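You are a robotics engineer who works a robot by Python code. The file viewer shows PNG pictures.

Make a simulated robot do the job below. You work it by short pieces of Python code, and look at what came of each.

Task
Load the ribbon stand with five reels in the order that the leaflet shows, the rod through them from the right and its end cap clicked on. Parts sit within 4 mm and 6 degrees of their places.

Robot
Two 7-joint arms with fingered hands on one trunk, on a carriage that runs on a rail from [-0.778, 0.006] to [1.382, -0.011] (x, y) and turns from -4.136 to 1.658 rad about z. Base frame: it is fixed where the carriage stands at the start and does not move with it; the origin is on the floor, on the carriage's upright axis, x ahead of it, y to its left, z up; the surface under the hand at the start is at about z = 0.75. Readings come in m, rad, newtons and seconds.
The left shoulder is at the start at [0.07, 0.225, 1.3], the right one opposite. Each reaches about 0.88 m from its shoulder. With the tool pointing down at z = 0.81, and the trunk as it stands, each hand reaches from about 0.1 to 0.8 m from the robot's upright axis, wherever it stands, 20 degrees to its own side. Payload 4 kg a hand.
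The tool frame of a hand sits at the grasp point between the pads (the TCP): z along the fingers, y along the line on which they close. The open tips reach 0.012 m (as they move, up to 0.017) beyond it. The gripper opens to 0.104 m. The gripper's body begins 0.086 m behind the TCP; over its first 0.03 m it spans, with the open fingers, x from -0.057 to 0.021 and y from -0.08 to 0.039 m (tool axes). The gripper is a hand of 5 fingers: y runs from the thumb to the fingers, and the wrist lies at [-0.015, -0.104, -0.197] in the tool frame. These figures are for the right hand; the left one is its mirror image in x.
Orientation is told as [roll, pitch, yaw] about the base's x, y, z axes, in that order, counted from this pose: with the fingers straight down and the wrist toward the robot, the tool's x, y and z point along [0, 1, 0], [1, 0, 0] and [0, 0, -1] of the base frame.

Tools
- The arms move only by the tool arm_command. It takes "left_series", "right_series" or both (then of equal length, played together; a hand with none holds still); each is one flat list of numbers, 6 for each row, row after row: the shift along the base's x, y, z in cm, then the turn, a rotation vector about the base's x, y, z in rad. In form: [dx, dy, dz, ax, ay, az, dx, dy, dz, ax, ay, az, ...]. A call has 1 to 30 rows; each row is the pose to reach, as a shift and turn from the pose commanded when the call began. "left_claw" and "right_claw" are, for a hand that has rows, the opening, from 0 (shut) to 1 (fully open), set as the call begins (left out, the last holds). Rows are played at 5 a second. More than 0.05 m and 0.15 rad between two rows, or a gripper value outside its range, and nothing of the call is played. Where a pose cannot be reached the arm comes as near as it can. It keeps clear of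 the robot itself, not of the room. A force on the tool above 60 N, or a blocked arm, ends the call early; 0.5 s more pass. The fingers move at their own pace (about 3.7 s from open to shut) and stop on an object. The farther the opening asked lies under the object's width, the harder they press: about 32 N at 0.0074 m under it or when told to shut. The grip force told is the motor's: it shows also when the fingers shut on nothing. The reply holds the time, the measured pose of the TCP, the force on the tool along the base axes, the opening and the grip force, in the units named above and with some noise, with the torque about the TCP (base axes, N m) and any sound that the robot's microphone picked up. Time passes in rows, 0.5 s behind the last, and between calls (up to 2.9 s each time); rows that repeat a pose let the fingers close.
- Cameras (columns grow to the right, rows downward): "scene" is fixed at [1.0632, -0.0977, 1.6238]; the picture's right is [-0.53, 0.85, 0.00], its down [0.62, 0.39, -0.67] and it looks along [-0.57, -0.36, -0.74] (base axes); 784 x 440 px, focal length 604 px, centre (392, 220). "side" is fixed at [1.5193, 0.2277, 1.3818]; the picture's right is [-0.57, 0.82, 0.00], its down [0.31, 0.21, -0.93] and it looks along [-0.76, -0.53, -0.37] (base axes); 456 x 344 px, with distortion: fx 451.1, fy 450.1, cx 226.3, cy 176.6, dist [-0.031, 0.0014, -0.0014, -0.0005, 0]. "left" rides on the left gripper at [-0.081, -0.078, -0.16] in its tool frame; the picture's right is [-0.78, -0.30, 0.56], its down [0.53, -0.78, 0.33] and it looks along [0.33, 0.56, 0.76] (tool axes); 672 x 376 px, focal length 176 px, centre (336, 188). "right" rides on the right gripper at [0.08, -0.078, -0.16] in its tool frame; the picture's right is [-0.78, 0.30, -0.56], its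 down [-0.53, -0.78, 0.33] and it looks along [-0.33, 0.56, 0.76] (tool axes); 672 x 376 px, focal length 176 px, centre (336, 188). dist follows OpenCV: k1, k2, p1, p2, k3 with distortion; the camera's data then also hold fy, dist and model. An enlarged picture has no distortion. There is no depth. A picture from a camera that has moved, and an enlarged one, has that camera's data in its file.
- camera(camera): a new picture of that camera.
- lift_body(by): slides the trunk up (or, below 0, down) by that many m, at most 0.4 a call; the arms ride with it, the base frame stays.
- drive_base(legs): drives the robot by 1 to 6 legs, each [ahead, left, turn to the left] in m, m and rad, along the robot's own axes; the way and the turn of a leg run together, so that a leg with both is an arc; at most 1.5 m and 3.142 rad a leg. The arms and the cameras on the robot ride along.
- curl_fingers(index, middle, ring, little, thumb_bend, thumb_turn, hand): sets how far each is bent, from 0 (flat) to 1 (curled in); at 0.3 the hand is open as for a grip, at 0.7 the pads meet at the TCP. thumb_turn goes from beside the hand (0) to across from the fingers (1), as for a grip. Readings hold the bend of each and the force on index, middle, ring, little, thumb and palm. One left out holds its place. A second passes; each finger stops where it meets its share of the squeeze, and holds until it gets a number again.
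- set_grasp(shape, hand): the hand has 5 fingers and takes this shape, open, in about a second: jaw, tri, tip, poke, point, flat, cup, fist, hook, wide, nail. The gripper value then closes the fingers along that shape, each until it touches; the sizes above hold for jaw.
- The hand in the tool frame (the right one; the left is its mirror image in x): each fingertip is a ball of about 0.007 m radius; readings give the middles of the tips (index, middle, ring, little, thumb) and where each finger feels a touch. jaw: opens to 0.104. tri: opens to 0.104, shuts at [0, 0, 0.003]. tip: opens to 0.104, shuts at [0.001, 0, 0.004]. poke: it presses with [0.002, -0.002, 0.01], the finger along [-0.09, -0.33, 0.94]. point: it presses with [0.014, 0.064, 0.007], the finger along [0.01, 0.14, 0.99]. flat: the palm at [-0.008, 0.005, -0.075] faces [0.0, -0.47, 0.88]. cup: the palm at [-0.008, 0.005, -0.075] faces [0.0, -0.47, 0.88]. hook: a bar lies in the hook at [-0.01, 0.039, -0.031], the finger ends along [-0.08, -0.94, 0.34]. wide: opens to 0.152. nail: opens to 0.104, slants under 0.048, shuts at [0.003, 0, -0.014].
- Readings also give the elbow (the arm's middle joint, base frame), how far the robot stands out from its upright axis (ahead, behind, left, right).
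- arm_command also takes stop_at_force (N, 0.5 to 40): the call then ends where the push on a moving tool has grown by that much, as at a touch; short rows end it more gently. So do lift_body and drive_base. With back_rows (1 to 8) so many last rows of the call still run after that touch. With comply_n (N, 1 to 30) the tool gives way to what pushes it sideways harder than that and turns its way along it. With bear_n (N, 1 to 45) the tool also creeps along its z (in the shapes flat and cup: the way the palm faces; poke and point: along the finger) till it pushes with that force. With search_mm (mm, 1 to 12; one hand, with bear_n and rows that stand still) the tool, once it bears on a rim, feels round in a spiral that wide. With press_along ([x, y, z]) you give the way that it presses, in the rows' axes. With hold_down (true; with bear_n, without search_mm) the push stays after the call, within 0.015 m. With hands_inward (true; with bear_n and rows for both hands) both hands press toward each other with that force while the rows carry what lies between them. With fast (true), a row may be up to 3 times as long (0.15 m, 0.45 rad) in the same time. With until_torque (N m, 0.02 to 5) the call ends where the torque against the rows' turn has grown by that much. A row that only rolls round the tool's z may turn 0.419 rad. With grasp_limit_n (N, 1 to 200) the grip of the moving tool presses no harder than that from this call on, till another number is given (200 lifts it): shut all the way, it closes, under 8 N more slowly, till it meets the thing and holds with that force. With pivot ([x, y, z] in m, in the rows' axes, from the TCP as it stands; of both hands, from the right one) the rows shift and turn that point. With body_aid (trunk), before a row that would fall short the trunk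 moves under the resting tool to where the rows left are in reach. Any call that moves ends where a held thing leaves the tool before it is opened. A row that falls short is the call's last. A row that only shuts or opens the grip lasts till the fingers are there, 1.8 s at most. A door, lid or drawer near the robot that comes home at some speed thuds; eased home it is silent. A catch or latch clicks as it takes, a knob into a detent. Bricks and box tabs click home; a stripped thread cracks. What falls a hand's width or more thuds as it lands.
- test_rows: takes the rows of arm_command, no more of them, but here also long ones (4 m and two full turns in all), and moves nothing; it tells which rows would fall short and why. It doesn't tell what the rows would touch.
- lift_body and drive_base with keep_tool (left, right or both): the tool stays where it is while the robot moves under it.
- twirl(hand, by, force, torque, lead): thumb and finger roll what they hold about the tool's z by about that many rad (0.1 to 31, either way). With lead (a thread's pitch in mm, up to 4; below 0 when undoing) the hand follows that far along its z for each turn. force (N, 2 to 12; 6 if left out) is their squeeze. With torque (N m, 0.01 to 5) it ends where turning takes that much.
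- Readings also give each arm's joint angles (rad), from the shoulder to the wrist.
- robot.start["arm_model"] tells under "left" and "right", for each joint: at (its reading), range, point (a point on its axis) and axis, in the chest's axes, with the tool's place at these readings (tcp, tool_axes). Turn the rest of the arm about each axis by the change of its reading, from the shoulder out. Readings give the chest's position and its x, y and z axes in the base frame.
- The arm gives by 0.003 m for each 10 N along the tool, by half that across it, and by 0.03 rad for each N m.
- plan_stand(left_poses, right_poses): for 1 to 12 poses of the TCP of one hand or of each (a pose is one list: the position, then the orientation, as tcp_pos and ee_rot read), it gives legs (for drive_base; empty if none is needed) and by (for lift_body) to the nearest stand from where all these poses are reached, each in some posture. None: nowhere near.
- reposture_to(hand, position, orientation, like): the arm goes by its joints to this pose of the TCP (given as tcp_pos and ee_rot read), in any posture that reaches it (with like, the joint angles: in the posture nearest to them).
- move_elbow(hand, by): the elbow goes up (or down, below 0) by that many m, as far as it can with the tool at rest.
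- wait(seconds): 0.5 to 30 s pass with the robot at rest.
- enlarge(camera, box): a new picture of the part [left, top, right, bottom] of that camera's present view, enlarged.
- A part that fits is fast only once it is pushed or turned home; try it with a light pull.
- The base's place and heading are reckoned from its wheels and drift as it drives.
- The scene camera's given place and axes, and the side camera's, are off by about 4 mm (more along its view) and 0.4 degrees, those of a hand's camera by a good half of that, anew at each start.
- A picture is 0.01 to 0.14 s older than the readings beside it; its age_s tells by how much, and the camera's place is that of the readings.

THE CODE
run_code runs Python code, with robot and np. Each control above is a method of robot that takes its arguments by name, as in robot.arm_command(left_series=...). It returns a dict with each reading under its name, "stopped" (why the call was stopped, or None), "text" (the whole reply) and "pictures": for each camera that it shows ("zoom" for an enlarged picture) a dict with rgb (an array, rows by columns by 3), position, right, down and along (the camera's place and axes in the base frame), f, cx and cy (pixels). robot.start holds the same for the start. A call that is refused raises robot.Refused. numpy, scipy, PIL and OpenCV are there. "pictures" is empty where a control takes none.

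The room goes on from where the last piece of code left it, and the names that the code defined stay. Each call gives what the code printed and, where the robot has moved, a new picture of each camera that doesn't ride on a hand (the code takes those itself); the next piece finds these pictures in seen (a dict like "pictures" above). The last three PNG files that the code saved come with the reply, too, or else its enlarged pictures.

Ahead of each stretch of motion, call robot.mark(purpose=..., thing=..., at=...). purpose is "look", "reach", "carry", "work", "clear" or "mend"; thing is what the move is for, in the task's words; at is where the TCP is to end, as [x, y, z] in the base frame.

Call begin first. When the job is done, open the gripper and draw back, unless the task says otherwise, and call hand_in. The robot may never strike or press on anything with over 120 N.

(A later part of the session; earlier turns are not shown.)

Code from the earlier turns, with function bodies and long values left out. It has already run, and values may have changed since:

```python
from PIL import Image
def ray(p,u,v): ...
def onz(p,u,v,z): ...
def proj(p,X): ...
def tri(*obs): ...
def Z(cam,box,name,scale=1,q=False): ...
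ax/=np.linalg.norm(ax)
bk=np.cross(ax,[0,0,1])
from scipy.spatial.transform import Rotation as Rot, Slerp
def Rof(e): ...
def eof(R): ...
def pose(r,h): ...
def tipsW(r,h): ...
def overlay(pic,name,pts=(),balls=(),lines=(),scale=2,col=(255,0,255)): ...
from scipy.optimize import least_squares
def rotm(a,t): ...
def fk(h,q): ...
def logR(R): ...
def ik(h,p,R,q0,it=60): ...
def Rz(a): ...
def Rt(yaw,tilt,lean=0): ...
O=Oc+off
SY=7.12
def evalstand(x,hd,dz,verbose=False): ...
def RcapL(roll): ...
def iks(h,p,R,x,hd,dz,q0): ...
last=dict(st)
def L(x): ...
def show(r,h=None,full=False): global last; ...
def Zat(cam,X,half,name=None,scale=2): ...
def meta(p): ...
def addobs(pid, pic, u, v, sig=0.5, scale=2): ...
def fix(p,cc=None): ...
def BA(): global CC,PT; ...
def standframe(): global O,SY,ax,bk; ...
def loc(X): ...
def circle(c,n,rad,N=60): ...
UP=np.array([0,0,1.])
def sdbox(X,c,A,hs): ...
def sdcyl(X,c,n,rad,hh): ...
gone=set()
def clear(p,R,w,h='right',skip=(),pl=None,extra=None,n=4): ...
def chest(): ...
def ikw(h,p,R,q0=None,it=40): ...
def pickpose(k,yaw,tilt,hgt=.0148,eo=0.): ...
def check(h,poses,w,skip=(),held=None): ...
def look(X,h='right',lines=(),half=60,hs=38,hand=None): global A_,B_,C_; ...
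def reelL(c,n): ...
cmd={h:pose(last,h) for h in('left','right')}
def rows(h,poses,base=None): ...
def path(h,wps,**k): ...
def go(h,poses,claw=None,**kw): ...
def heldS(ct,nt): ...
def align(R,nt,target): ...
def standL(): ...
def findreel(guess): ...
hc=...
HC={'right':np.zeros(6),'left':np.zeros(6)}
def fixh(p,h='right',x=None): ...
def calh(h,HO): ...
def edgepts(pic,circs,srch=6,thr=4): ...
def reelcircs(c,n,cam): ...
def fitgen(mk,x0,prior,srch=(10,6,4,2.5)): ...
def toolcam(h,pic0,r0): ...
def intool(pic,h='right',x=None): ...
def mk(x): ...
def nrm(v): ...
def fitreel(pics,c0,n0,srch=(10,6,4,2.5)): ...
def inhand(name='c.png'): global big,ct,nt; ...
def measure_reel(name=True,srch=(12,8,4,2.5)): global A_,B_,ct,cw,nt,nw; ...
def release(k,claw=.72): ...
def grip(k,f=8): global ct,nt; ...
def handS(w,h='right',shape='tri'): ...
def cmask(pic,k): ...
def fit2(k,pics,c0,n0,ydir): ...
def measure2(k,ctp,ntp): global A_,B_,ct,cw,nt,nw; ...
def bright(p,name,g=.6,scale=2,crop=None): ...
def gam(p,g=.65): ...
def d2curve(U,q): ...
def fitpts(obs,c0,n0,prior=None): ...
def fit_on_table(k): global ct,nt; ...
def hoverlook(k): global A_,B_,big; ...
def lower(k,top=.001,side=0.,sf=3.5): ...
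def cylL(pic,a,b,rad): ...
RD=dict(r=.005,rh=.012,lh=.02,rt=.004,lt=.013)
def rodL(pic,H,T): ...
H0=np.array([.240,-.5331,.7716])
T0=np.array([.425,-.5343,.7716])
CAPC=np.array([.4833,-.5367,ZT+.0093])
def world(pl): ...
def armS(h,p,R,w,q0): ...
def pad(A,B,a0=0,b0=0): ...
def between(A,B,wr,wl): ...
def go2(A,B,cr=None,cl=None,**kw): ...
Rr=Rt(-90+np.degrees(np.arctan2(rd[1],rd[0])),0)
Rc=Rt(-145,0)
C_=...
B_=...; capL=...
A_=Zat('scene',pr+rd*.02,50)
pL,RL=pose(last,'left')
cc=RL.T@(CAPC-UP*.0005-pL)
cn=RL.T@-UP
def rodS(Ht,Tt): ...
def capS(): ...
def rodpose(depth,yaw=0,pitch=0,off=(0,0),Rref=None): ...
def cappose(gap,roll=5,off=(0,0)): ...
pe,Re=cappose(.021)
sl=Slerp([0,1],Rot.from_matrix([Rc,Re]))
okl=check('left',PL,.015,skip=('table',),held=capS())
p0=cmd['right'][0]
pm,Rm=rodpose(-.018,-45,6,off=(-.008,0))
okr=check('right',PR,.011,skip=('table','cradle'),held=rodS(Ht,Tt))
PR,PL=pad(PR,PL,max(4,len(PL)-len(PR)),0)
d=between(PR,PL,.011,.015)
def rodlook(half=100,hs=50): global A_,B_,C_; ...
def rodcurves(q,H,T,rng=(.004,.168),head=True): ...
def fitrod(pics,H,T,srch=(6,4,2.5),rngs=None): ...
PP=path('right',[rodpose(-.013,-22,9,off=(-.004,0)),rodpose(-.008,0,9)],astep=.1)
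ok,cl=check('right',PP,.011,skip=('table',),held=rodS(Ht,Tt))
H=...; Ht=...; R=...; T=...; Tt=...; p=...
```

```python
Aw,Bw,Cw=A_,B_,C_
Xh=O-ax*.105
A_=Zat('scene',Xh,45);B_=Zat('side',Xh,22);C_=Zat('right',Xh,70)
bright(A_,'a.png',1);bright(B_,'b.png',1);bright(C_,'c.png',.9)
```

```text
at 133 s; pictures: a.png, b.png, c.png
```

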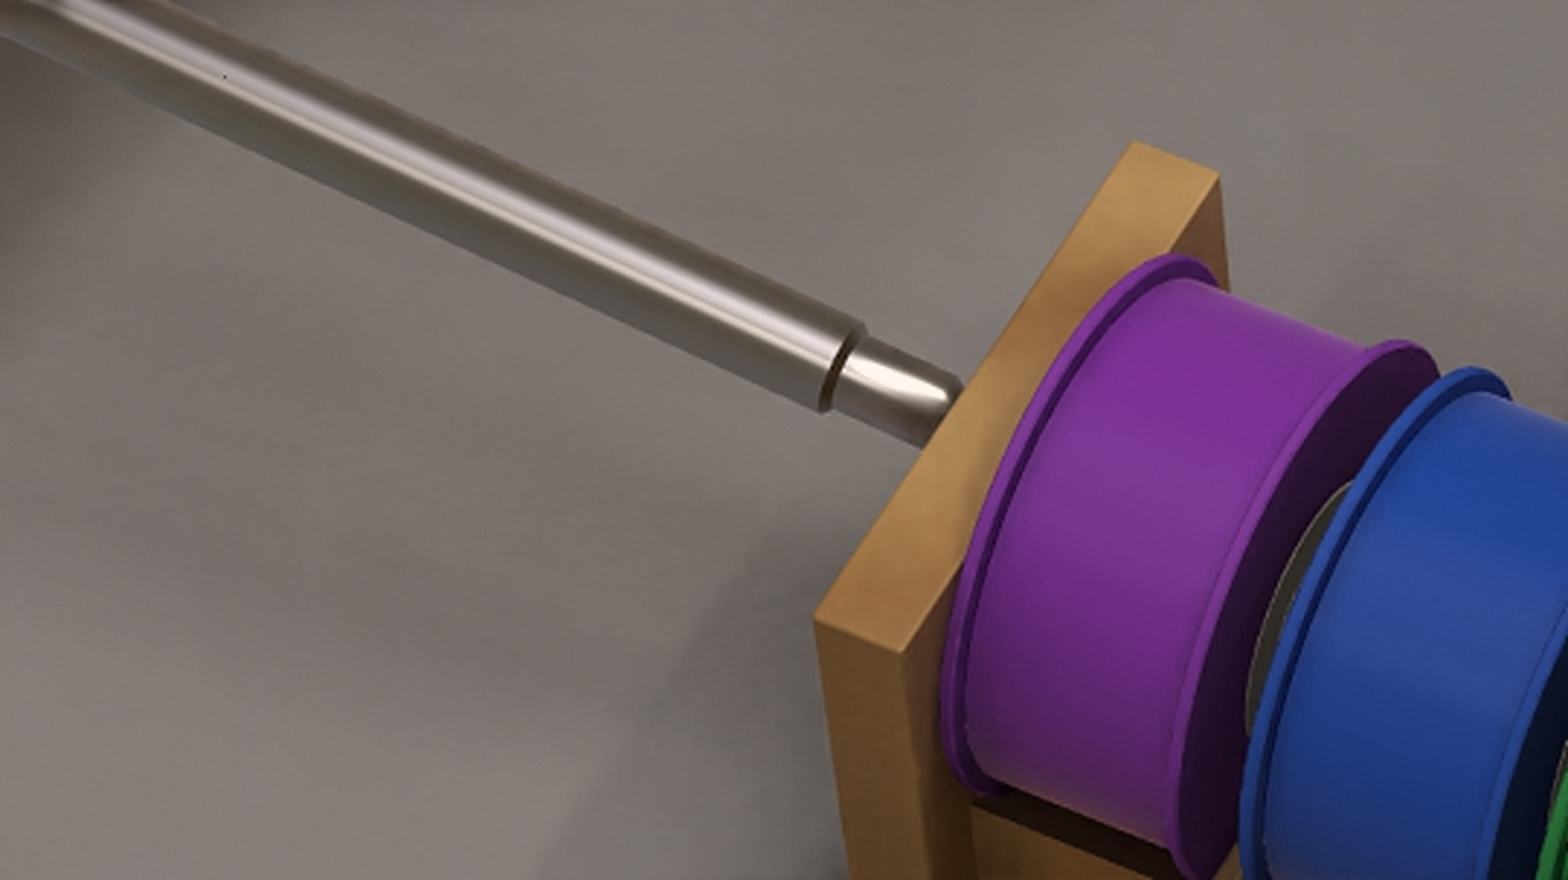

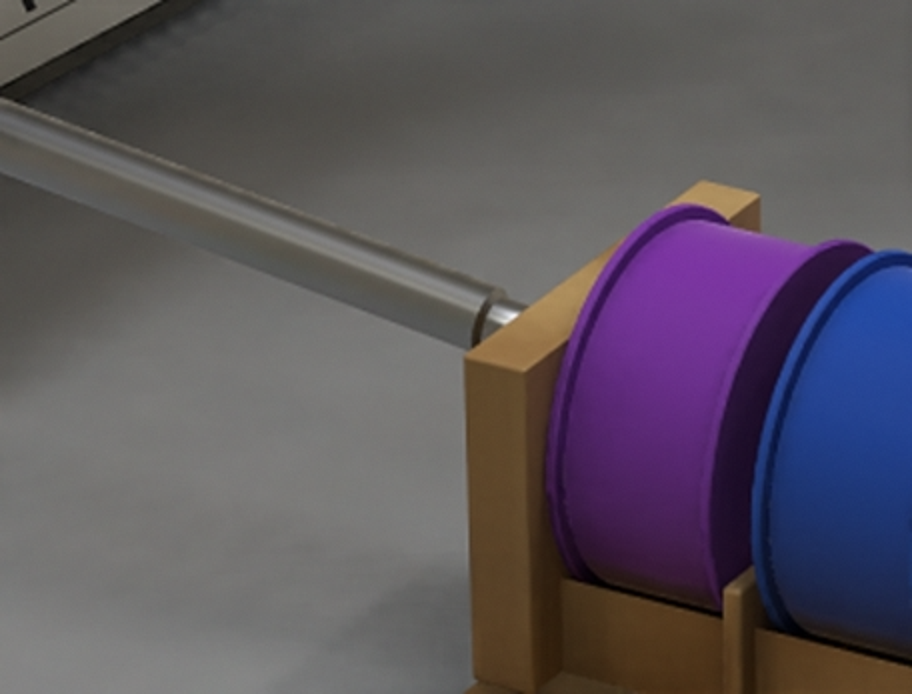

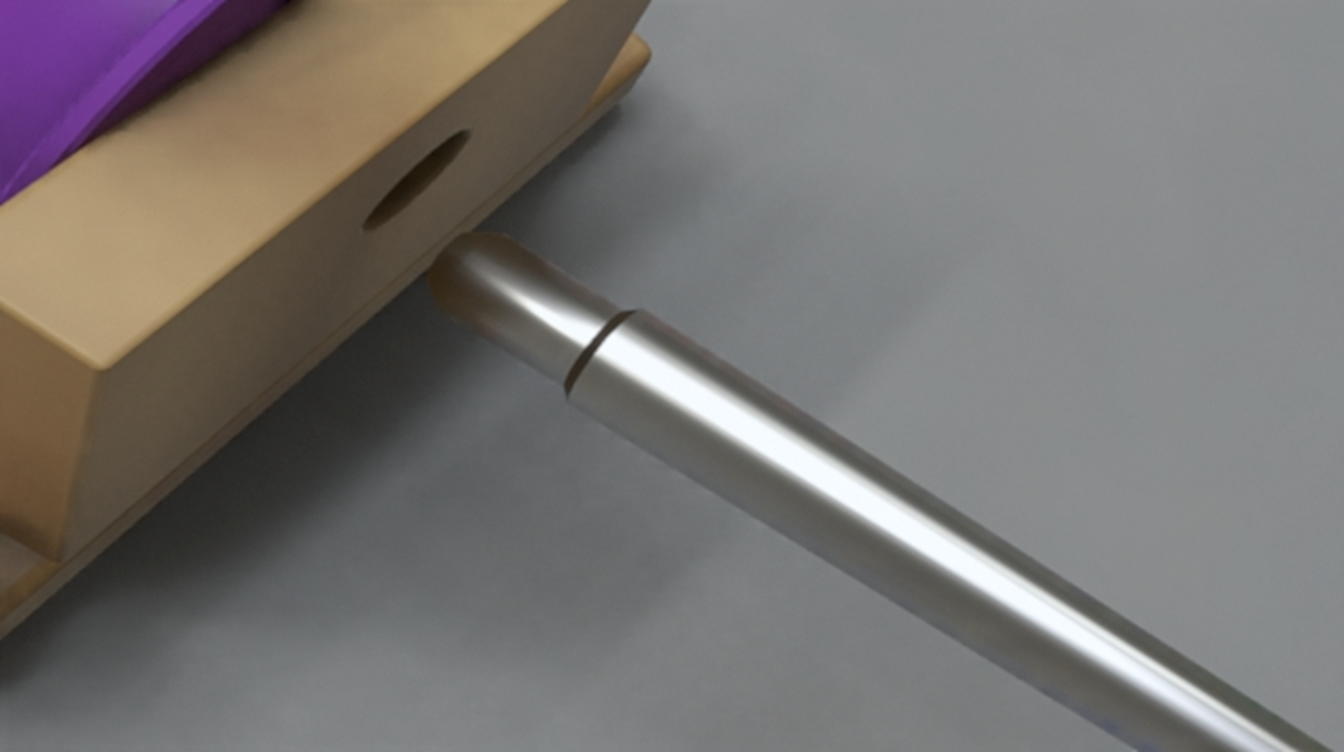

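```python
HR=O-ax*.0857
def SP(b,a,z): return O+(bk*b+ax*a+UP*z)/1000
HO2=[(Cw,SP(-32,-85.7,18),(187,268)),(Cw,SP(-32,-76.3,18),(104,214)),(Cw,SP(32,-85.7,18),(497,20)),(C_,SP(-32,-85.7,18),(100,369)),(C_,HR,(417,180)),(C_,SP(-32,-85.7,-32.5),(60,560))]
print([np.round(proj(fixh(q),X)[0]*2-uv,1) for q,X,uv in HO2])
S2,e=tri((fix(A_),843/2,369.5/2),(fix(B_),488/2,320/2));print('two',loc(S2),e)
HC0=HC['right'].copy()
s=least_squares(lambda x:np.r_[np.ravel([(proj(fixh(q,'right',x),X)[0]*2-uv)/2 for q,X,uv in HO2]),(x-HC0)[:3]/.002,(x-HC0)[3:]/.008],HC0,x_scale=.001);print(s.x,np.round(s.fun,1))
Cq=fixh(C_,'right',s.x)
S3,e=tri((fix(A_),843/2,369.5/2),(fix(B_),488/2,320/2),(Cq,603.5/2,353.5/2));print('three',loc(S3),e)
H,e=tri((fix(Aw),391/2,230/2),(fix(Bw),199/2,248/2));print('head',loc(H),e,np.linalg.norm(S3-H))
n=nrm(S3-H);o,d=ray(Cq,447/2,252/2);tt=np.linalg.lstsq(np.stack([n,-d],1),o-S3,rcond=None)[0][0];print('tip length',tt)
T=S3+n*tt;print('tip',loc(T));p,R=pose(last,'right');Ht=R.T@(H-p);Tt=R.T@(T-p);print(Ht,Tt)
```

```text
[array([-7.9,  5.6]), array([-9.6,  7.3]), array([-6.3, -2.4]), array([-16.9,  10.8]), array([-15.4,   2.5]), array([-10.6,  22.2])]
two [  -3.7 -104.2    4. ] [0.00010915239933675853, 0.00010915239933667446]
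[ 0.0011  0.0011  0.0055 -0.0024 -0.0051 -0.0054] [ 0.1 -0.1  0.9  0.7  0.5  0.2 -0.2 -0.5 -0.9 -1.4  0.3  1.5  0.8 -0.3 -1.   0.3 -0.1 -2.5]
three [  -4.  -104.3    3.7] [9.781104579910464e-05, 0.00026918606003741626, 0.0002740775206346675]
head [   0.8 -277.    29.7] [2.3192264722588733e-05, 2.31922647224152e-05] 0.17475658473819253
tip length 0.013196649018390252
tip [ -4.4 -91.2   1.8]
[-0.0618 -0.0032  0.0044] [ 0.1258 -0.0048 -0.0068]
at 133 s; pictures: none, as the robot has not moved
```

```python
Rk=cmd['right'][1]
PP=[rodpose(d_,0,pt,Rref=Rk) for d_,pt in((-.0055,8),(-.004,7.2),(-.001,6),(.003,4.6),(.0065,3.4),(.0095,2.4))]
check('right',PP,.011,skip=('table','wallR','purple'),held=rodS(Ht,Tt))
robot.mark(purpose='work',thing='rod',at=L(rodpose(.1,Rref=Rk)[0]))
r=go('right',PP,stop_at_force=3)
def rodlook2():
    global A_,B_,C_,Aw,Bw
    p,R=pose(last,'right');H=p+R@Ht;T=p+R@Tt
    A_=Zat('scene',(H+HR)/2,85);B_=Zat('side',(H+HR)/2,42);C_=Zat('right',HR-ax*.012,70)
    overlay(fix(A_),'a.png',lines=rodL(fix(A_),H,T)+standL()[:2]);overlay(fix(B_),'b.png',lines=rodL(fix(B_),H,T)+standL()[:2]);bright(C_,'c.png',.8)
RD['lt']=.013;rodlook2();p,R=pose(last,'right');print(loc(p+R@Ht),loc(p+R@Tt))
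```

```text
6 rows; nearest [((7.2, 'leaflet', 27), 1), ((7.4, 'leaflet', 27), 2), ((7.5, 'leaflet', 27), 0), ((8.1, 'leaflet', 27), 3)] q [ 0.78  0.34 -0.94  0.96  1.31 -0.89 -1.06]
every row is in reach
t 135.0 stopped None ['left_touch: [[-0.0065, 0.0081, 0.0039], [0.0074, 0.0097, 0.0039], -, -, [0.0003, -0.0108, 0.0039]]', 'right_touch: [[0.0094, 0.0017, 0.0026], [-0.0094, 0.002, 0.0014], -, -, [0.0005, -0.0078, 0.0021]]']
  right {'tcp_pos': [0.6189, -0.623, 0.7988], 'ee_rot': [-0.104, 0.007, 0.111], 'force': [-0.1, -1.9, -1.3], 'moment': [0.02, 0.0, -0.01], 'width': 0.0052, 'grip_force': 12.0, 'bend': [0.7, 0.7, 1.0, 1.0, 0.66, 1.0], 'finger forces': [5.2, 5.6, 0.0, 0.0, 11.2, 0.0], 'fingertips': [[0.0088, 0.0059, 0.0035], [-0.0089, 0.0064, 0.003], [-0.0251, -0.0041, -0.0651], [-0.0374, -0.0054, -0.071], [0.0004, -0.0131, 0.0027]], 'touch': [[0.0094, 0.0017, 0.0026], [-0.0094, 0.002, 0.0014], None, None, [0.0005, -0.0078, 0.0021]], 'joint angles': [0.787, 0.337, -0.953, 0.944, 1.318, -0.887, -1.066]}
  lag mm [ 0.1 -2.9 -1. ] rad [-0.0031  0.0047 -0.0008]
[  -0.3 -266.9    7. ] [ -0.1 -79.1  -1.3]
at 135 s; pictures: scene, side, a.png, b.png, c.png
```

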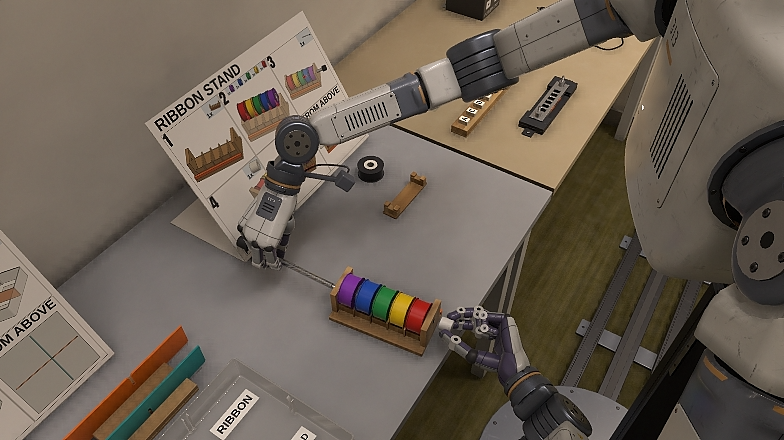

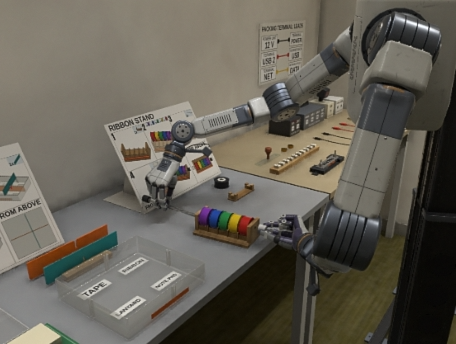

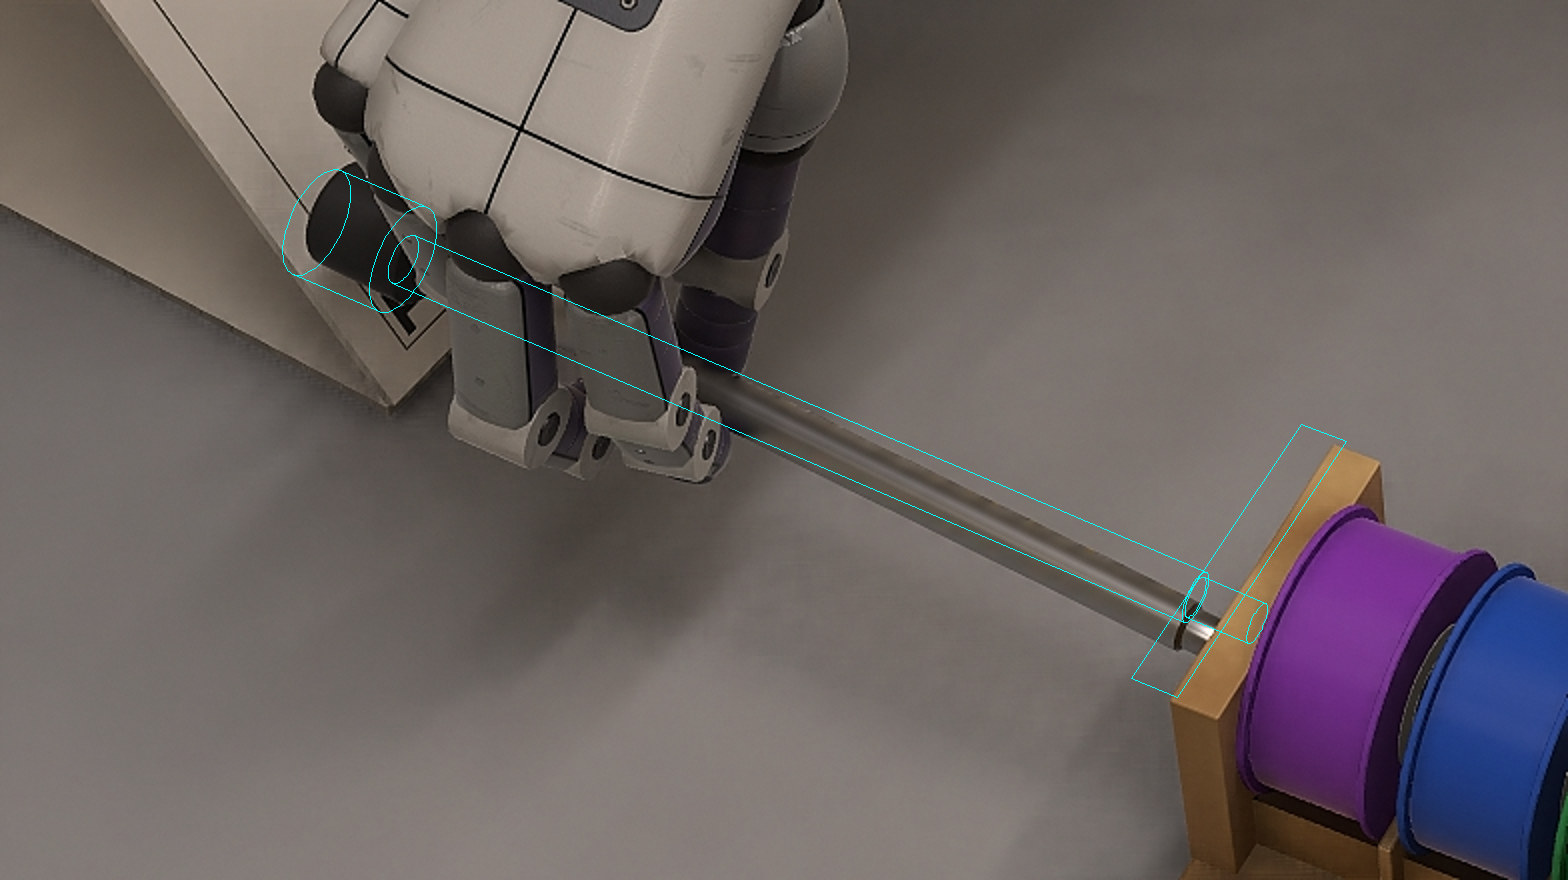

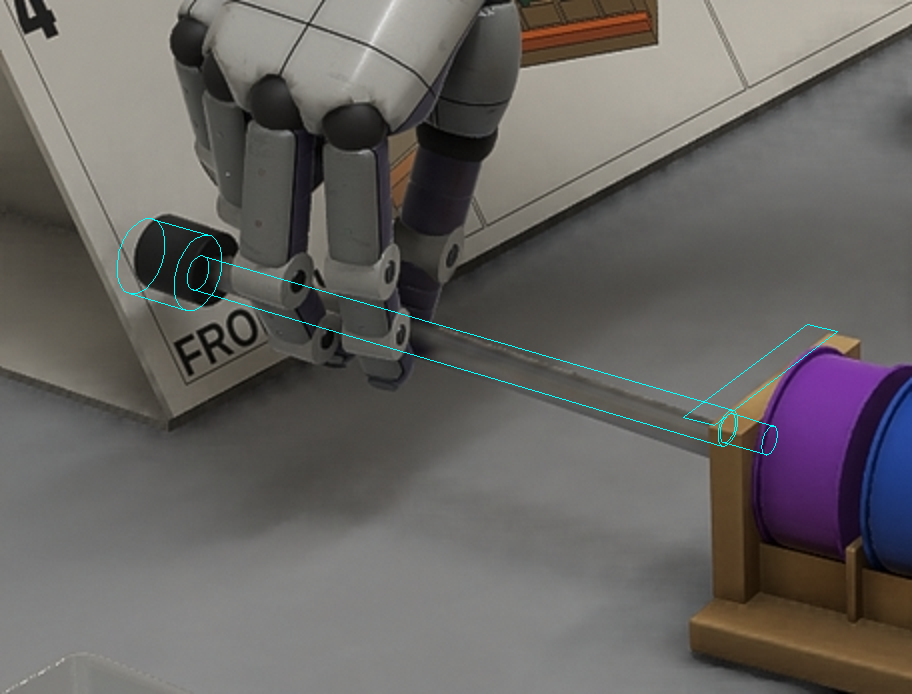

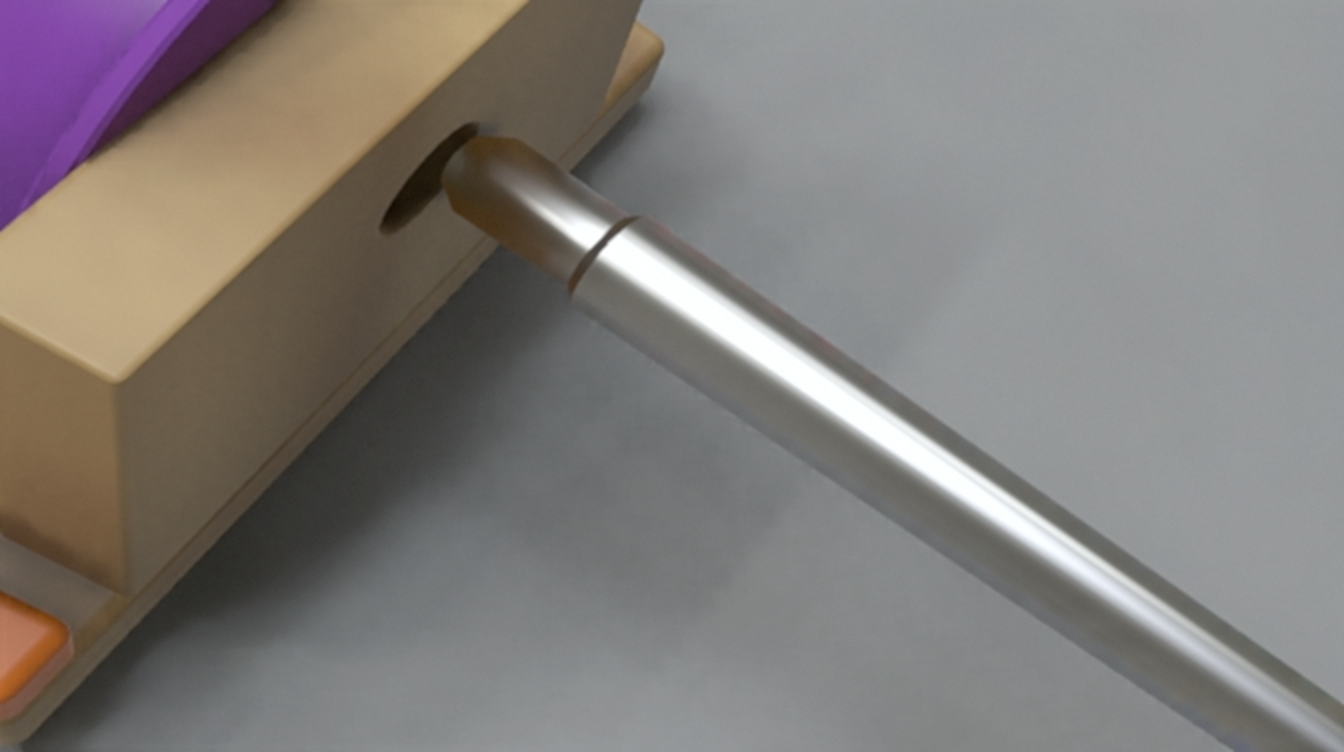

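```python
def standedges(O_,ax_):
    bk_=np.cross(ax_,UP);out=[];t=np.linspace(.12,.88,14)
    def seg(a,b): 
        A=O_+(bk_*a[0]+ax_*a[1]+UP*a[2])/1000;B=O_+(bk_*b[0]+ax_*b[1]+UP*b[2])/1000;out.append((A+np.outer(t,B-A),np.ones(14,bool)))
    seg((-32,-85.9,18),(0,-85.9,18));seg((0,-85.9,18),(32,-85.9,18));seg((-32,-85.9,18),(-32,-76.3,18));seg((32,-85.9,18),(32,-85.9,-30))
    seg((-32,76.3,18),(-32,85.9,18));seg((-32,76.2,18),(0,76.2,18));seg((0,76.2,18),(32,76.2,18));seg((-32,85.9,18),(-32,85.9,-20));seg((32,76.3,18),(32,85.9,18));seg((32,-76.3,18),(32,-85.9,18))
    return out
def fitstand(guess=(0,0),srch=(8,5,3,2),ends=(-1,1)):
    global O,ax,bk,SY,HR
    pics=[fix(Zat('scene',O+ax*(s*.07+guess[1]),60)) for s in ends]
    f=lambda x:(O+bk*x[0]+ax*x[1],Rz(x[2])@ax)
    x,m,k=fitgen(lambda x:[(q,standedges(*f(x))) for q in pics],[guess[0],guess[1],0],lambda x:x*0,srch)
    O,ax=f(x);bk=np.cross(ax,UP);SY=np.degrees(np.arctan2(bk[1],bk[0]));HR=O-ax*.0857;print('stand moved mm',x[:2]*1000,'deg',round(np.degrees(x[2]),2),round(m,2),k,O,SY);return pics
O_start=O.copy();ps=fitstand((0,.009))
A_=Zat('scene',HR-ax*.02,45);overlay(fix(A_),'a.png',lines=standL()[:2])
Aw=Zat('scene',HR-ax*.185,45);Bw=Zat('side',HR-ax*.185,22);B_=Zat('side',HR-ax*.02,22)
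Image.fromarray(np.vstack([np.hstack([Aw['rgb'],np.zeros((440,128,3),np.uint8)]),np.hstack([Bw['rgb'],B_['rgb']])])).resize((1368,1180),Image.BICUBIC).save('b.png')
pL,RL=pose(last,'left');E_=Zat('scene',O+ax*.1,45);overlay(fix(E_),'c.png',lines=standL()+capL(fix(E_),pL+RL@cc,RL@cn));print(loc(pL+RL@cc))
```

```text
stand moved mm [0.1773 8.2097] deg 0.86 0.26 [70, 70] [ 0.5899 -0.4118  0.7938] 7.769541325040698
[  1.4 107.8   0.6]
at 135 s; pictures: a.png, b.png, c.png
```

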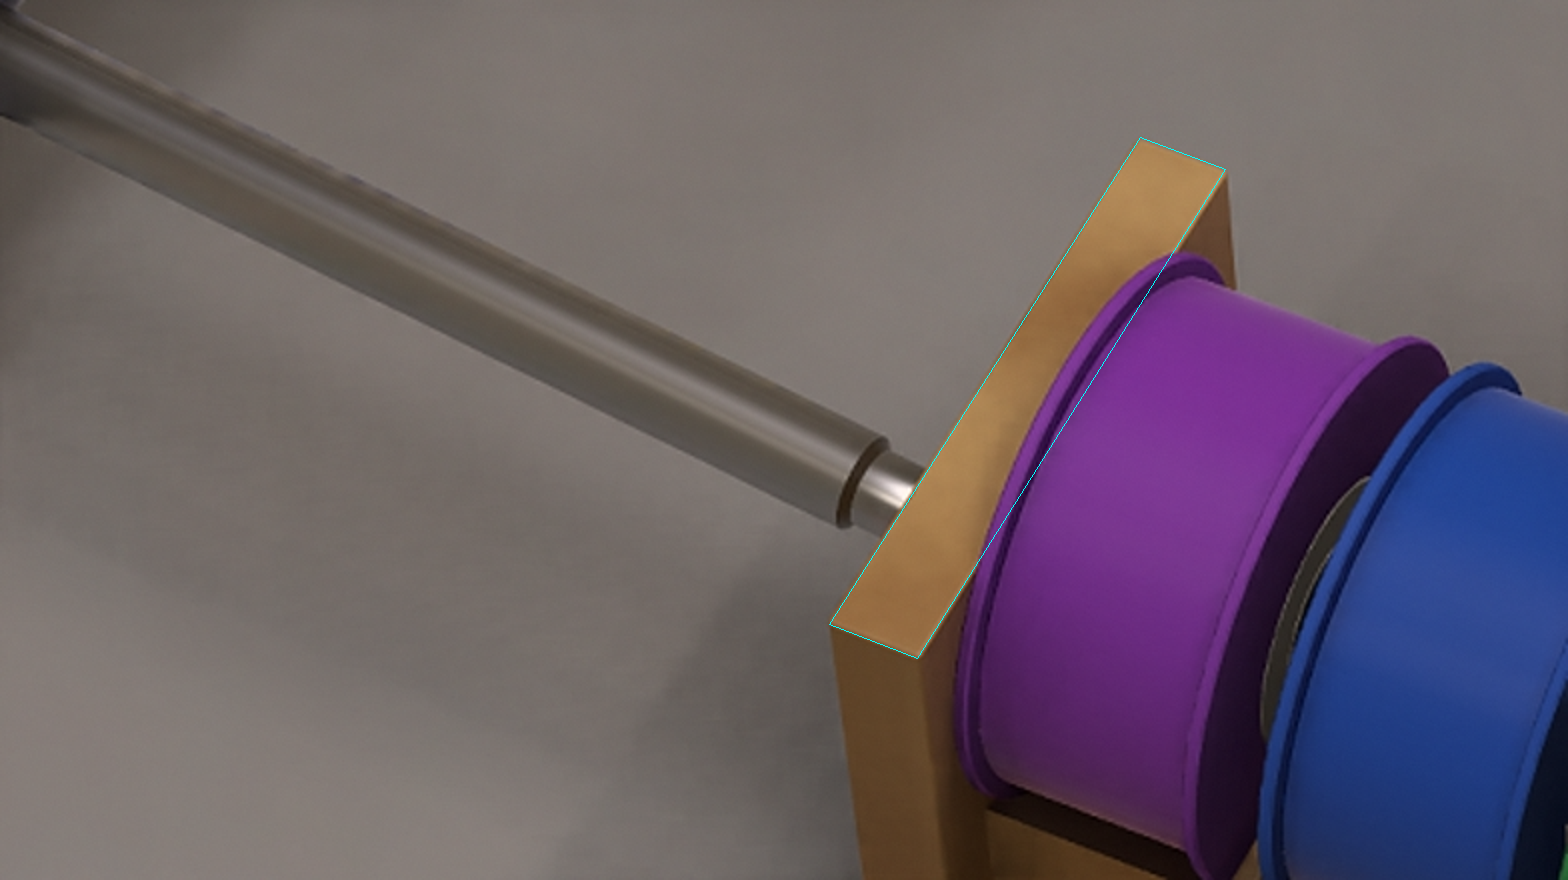

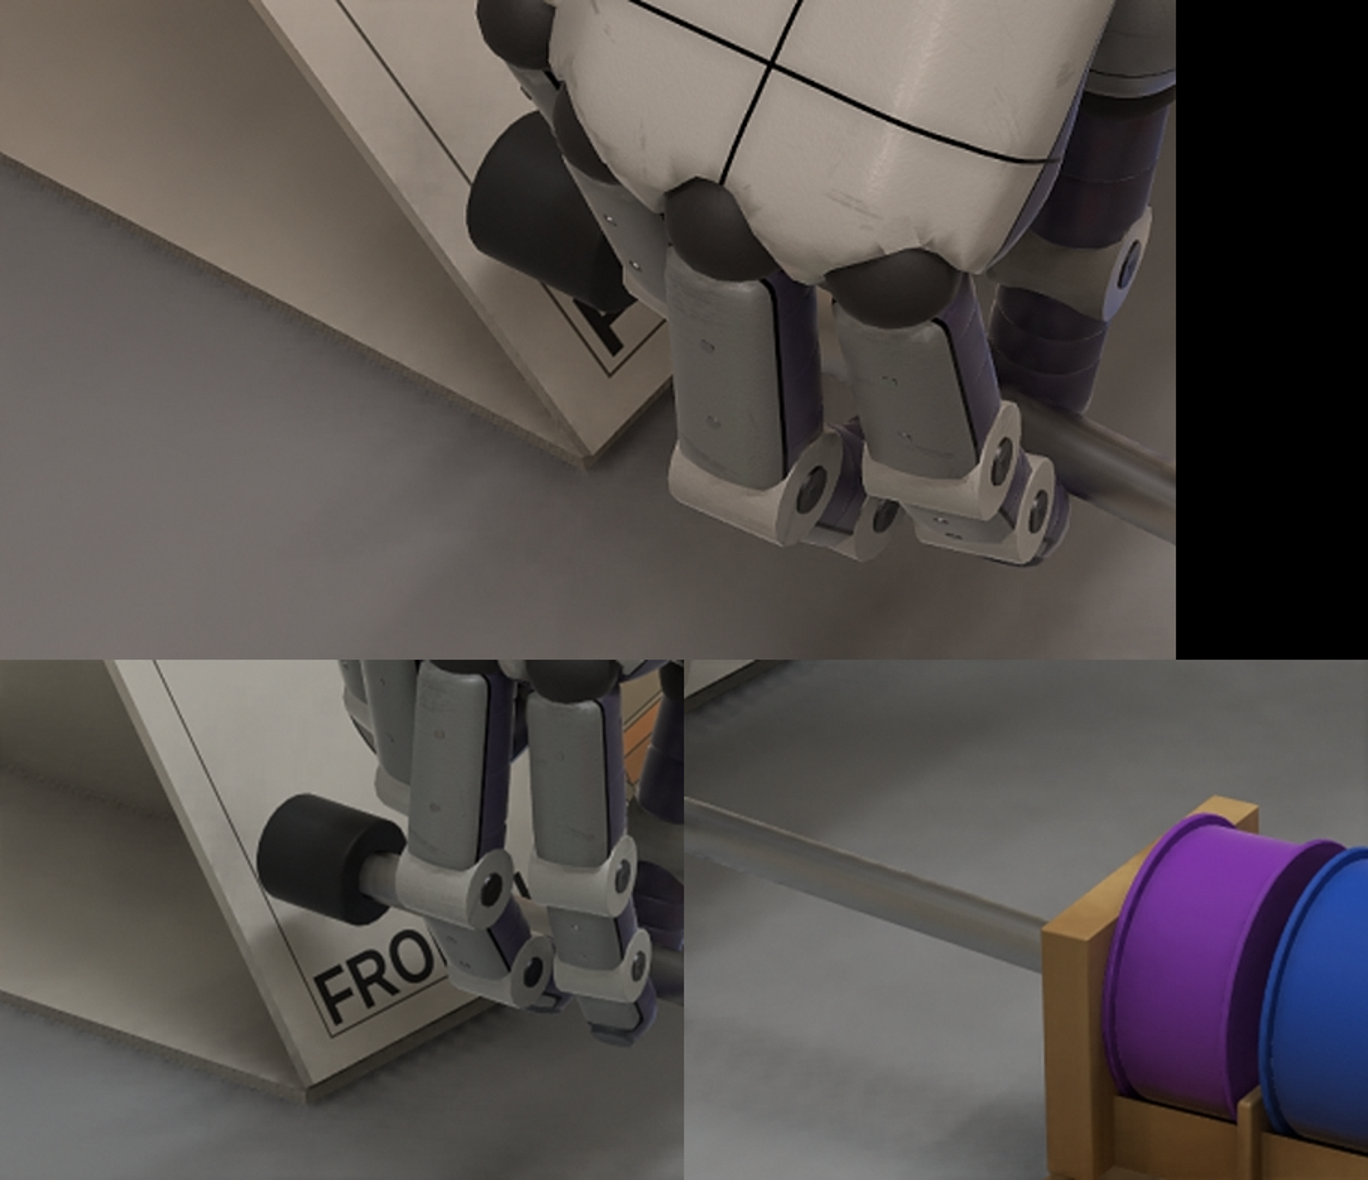

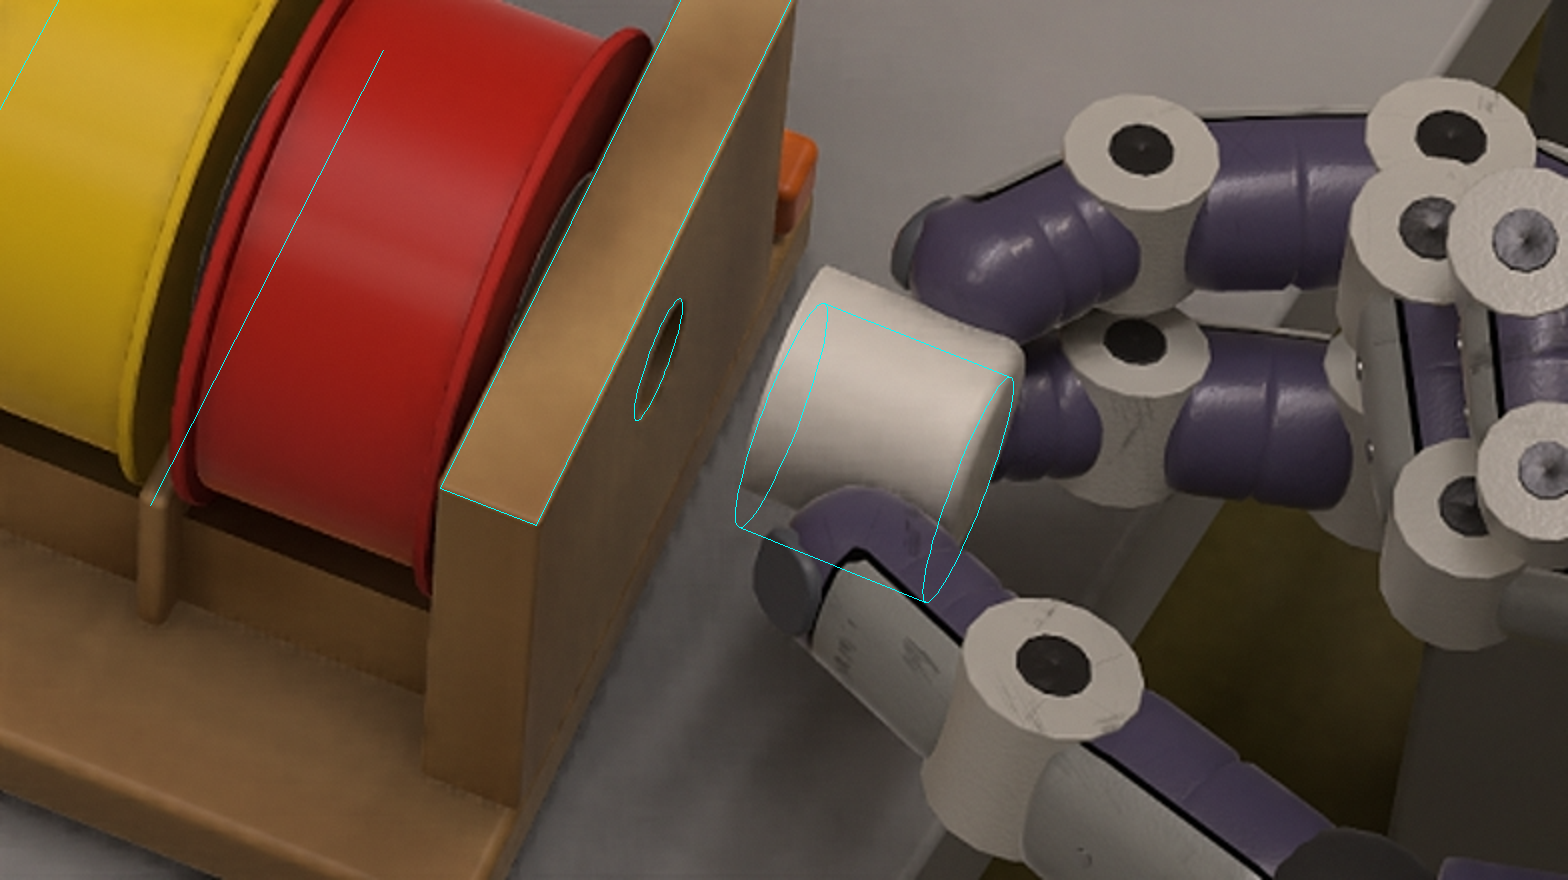

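```python
def calhand(obs,h='right'):
    x0=HC[h];s=least_squares(lambda x:np.r_[np.ravel([(proj(fixh(q,h,x),X)[0]*2-uv)/2 for q,X,uv in obs]),(x-x0)[:3]/.0015,(x-x0)[3:]/.005],x0,x_scale=.001);print('handcam',s.x,np.round(s.fun,1));return s.x
HC['right']=np.array([0.0011,0.0011,0.0055,-0.0024,-0.0051,-0.0054])
x=calhand([(C_,SP(-32,-85.7,18),(117,382)),(C_,HR,(429,178)),(C_,HR,(429,178)),(C_,SP(-32,-85.7,-32.5),(124,596))]);Cq=fixh(C_,'right',x)
S3,e=tri((fix(A_),865/2,484.5/2),(Cq,607/2,255/2));print('shoulder',loc(S3),e)
p,R=pose(last,'right');G=p+R@np.array([0,-.0032,.0005]);n=nrm(S3-G)
H=S3-n*.1748;print('head by grip line',loc(H),proj(fix(Bw),H)*1.5+[0,660],proj(fix(Aw),H-n*.02)*1.5,'side line',proj(fix(B_),[S3-n*.003,S3-n*.006])*1.5+[684,660])
T=S3+n*.0132;print('tip',loc(T),proj(Cq,T)*2);Ht=R.T@(H-p);Tt=R.T@(T-p);print(Ht,Tt)
F_=Zat('side',O+ax*.1,22);overlay(fix(F_),'a.png',lines=standL()+capL(fix(F_),pL+RL@cc,RL@cn),balls=[(t,.0062) for t in tipsW(last,'left')[[0,1,4]]])
overlay(fix(E_),'b.png',balls=[(t,.0062) for t in tipsW(last,'left')[[0,1,4]]])
lc2=hc('left');bright(lc2,'c.png',.7)
```

```text
handcam [-0.0004  0.001   0.0037  0.001  -0.0006 -0.0119] [-0.5 -0.  -0.3 -0.3 -0.3 -0.3  1.1  0.5 -1.  -0.  -1.2  0.7  0.9 -1.3]
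shoulder [  4.  -98.5  -1.9] [0.0001369036133085055, 0.00013690361330842964]
head by grip line [  -6.7 -272.7    7.9] [[364.826  872.4259]] [[508.5263 181.9072]] side line [[1047.4428  947.5786]
 [1034.1068  943.0774]]
tip [  4.8 -85.3  -2.6] [[459.3646 150.8719]]
[-0.0596 -0.0054  0.0034] [ 0.128   0.0016 -0.0057]
at 135 s; pictures: a.png, b.png, c.png
```

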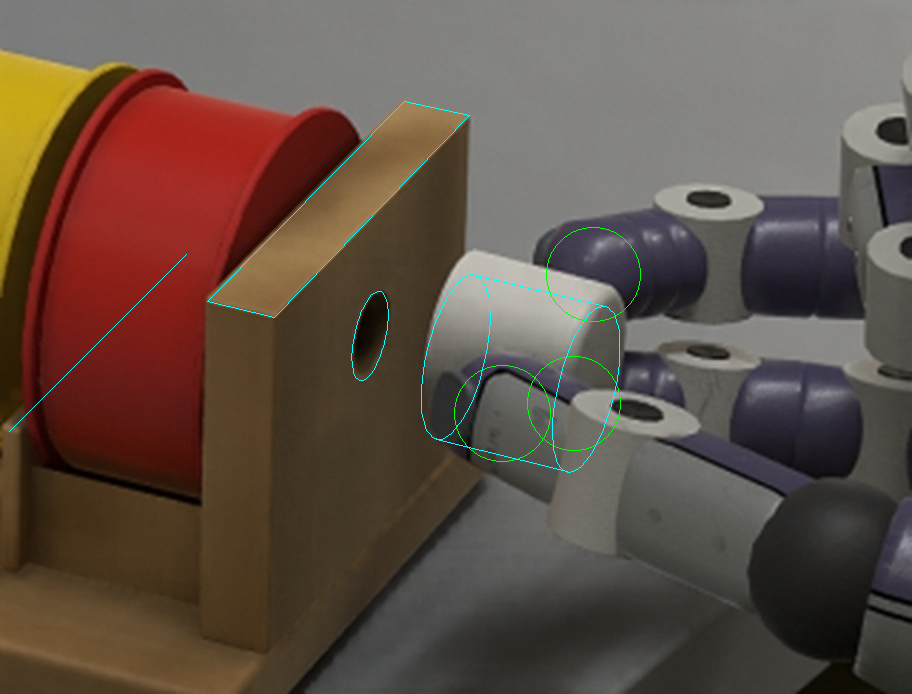

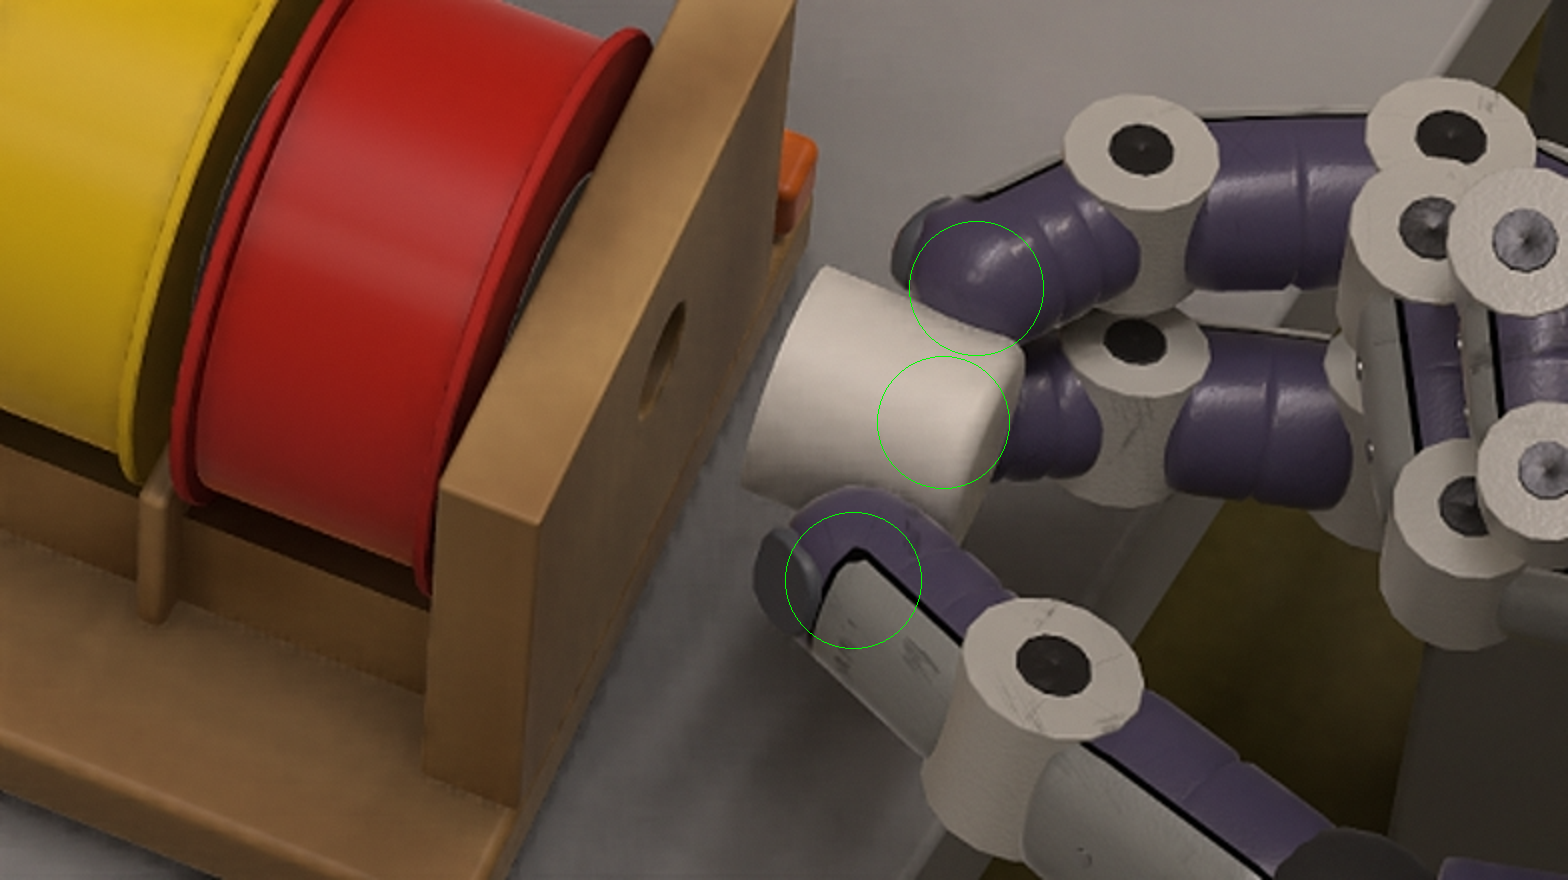

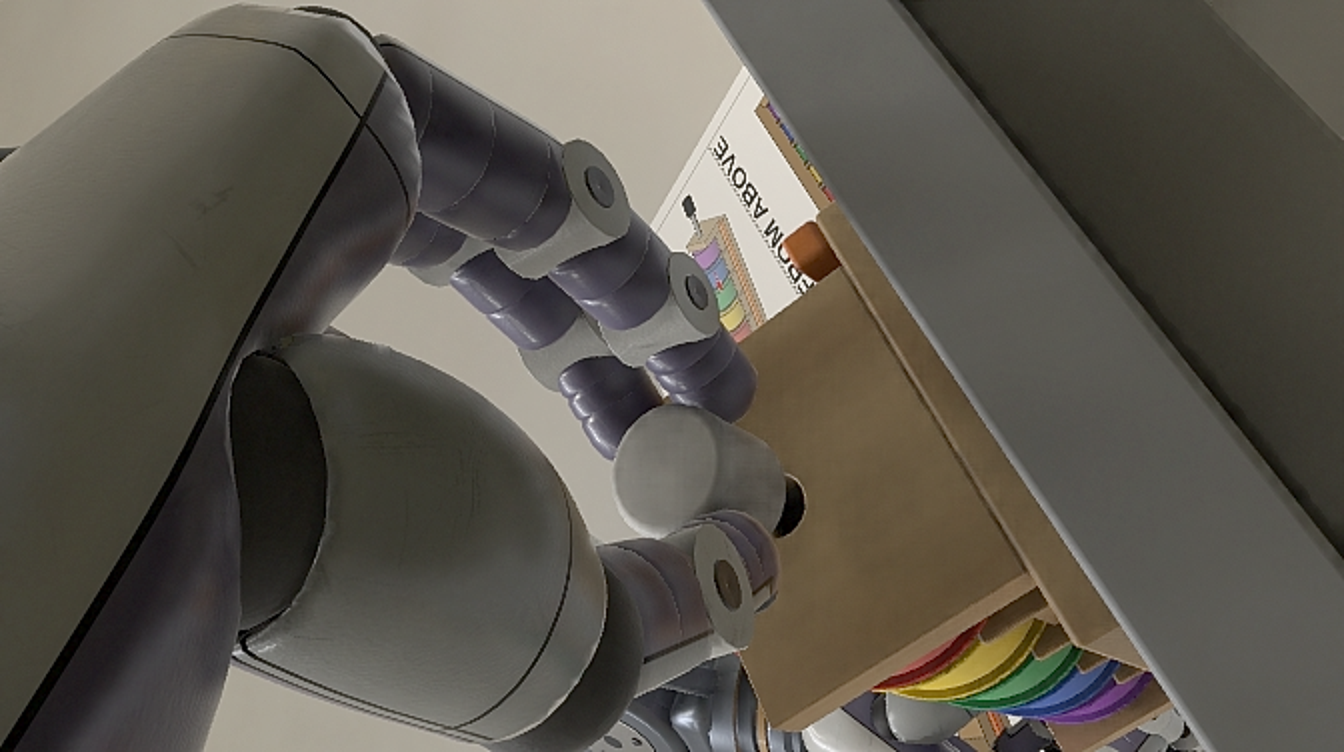

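```python
print(last['text'])
for h in cmd:
    p,R=pose(last,h);print(h,loc(p),loc(cmd[h][0]))
rodlook2()
print(cc,cn,Ht,Tt,RD)
```

```text
time: 135.0
left_tcp_pos: [0.5747, -0.2979, 0.7952]
left_ee_rot: [1.564, 0.088, -3.026]
left_force: [0.4, -0.6, -0.5]
left_moment: [0.01, 0.03, -0.01]
left_width: 0.0142
left_grip_force: 12.0
left_shape: tri
left_bend: [0.67, 0.65, 1.0, 1.0, 0.64, 1.0]
left_finger forces: [6.1, 5.4, 0.0, 0.1, 9.7, 0.0]
left_fingertips: [[-0.0092, 0.0112, 0.0043], [0.0086, 0.0136, 0.0038], [0.0248, -0.0038, -0.0664], [0.0372, -0.0047, -0.071], [0.0, -0.0161, 0.0033]]
left_touch: [[-0.0065, 0.0081, 0.0039], [0.0074, 0.0097, 0.0039], -, -, [0.0003, -0.0108, 0.0039]]
left_joint angles: [0.29, 0.595, -1.719, 1.573, -1.963, -0.782, 0.787]
left_elbow: [0.8763, 0.0237, 1.0184]
right_tcp_pos: [0.6189, -0.623, 0.7988]
right_ee_rot: [-0.104, 0.007, 0.111]
right_force: [-0.1, -1.9, -1.3]
right_moment: [0.02, 0.0, -0.01]
right_width: 0.0052
right_grip_force: 12.0
right_shape: tri
right_bend: [0.7, 0.7, 1.0, 1.0, 0.66, 1.0]
right_finger forces: [5.2, 5.6, 0.0, 0.0, 11.2, 0.0]
right_fingertips: [[0.0088, 0.0059, 0.0035], [-0.0089, 0.0064, 0.003], [-0.0251, -0.0041, -0.0651], [-0.0374, -0.0054, -0.071], [0.0004, -0.0131, 0.0027]]
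right_touch: [[0.0094, 0.0017, 0.0026], [-0.0094, 0.002, 0.0014], -, -, [0.0005, -0.0078, 0.0021]]
right_joint angles: [0.787, 0.337, -0.953, 0.944, 1.318, -0.887, -1.066]
right_elbow: [0.2853, -0.4191, 1.0787]
right joints allow a turn about the tool's z of: [2.443, -0.524]
trunk travel left (down, up): [-0.795, 0.145]
robot x, y, heading: [0.4542, -0.0008, -1.145]
stands out: [0.689, 0.723, 1.097, 1.369]
chest position: [0.4527, -0.0049, 1.2997]
chest axes: [[0.4119, -0.9112, -0.0005], [0.9112, 0.4119, 0.0001], [0.0002, -0.0005, 1.0]]
left [  0.3 114.9   1.4] [  0.4 114.9   0.8]
right [   0.2 -213.2    5. ] [   0.4 -210.3    6. ]
[-0.0009 -0.0011  0.0071] [ 0.005 -0.001  1.   ] [-0.0596 -0.0054  0.0034] [ 0.128   0.0016 -0.0057] {'r': 0.005, 'rh': 0.011, 'lh': 0.02, 'rt': 0.004, 'lt': 0.013}
at 135 s; pictures: a.png, b.png, c.png
```

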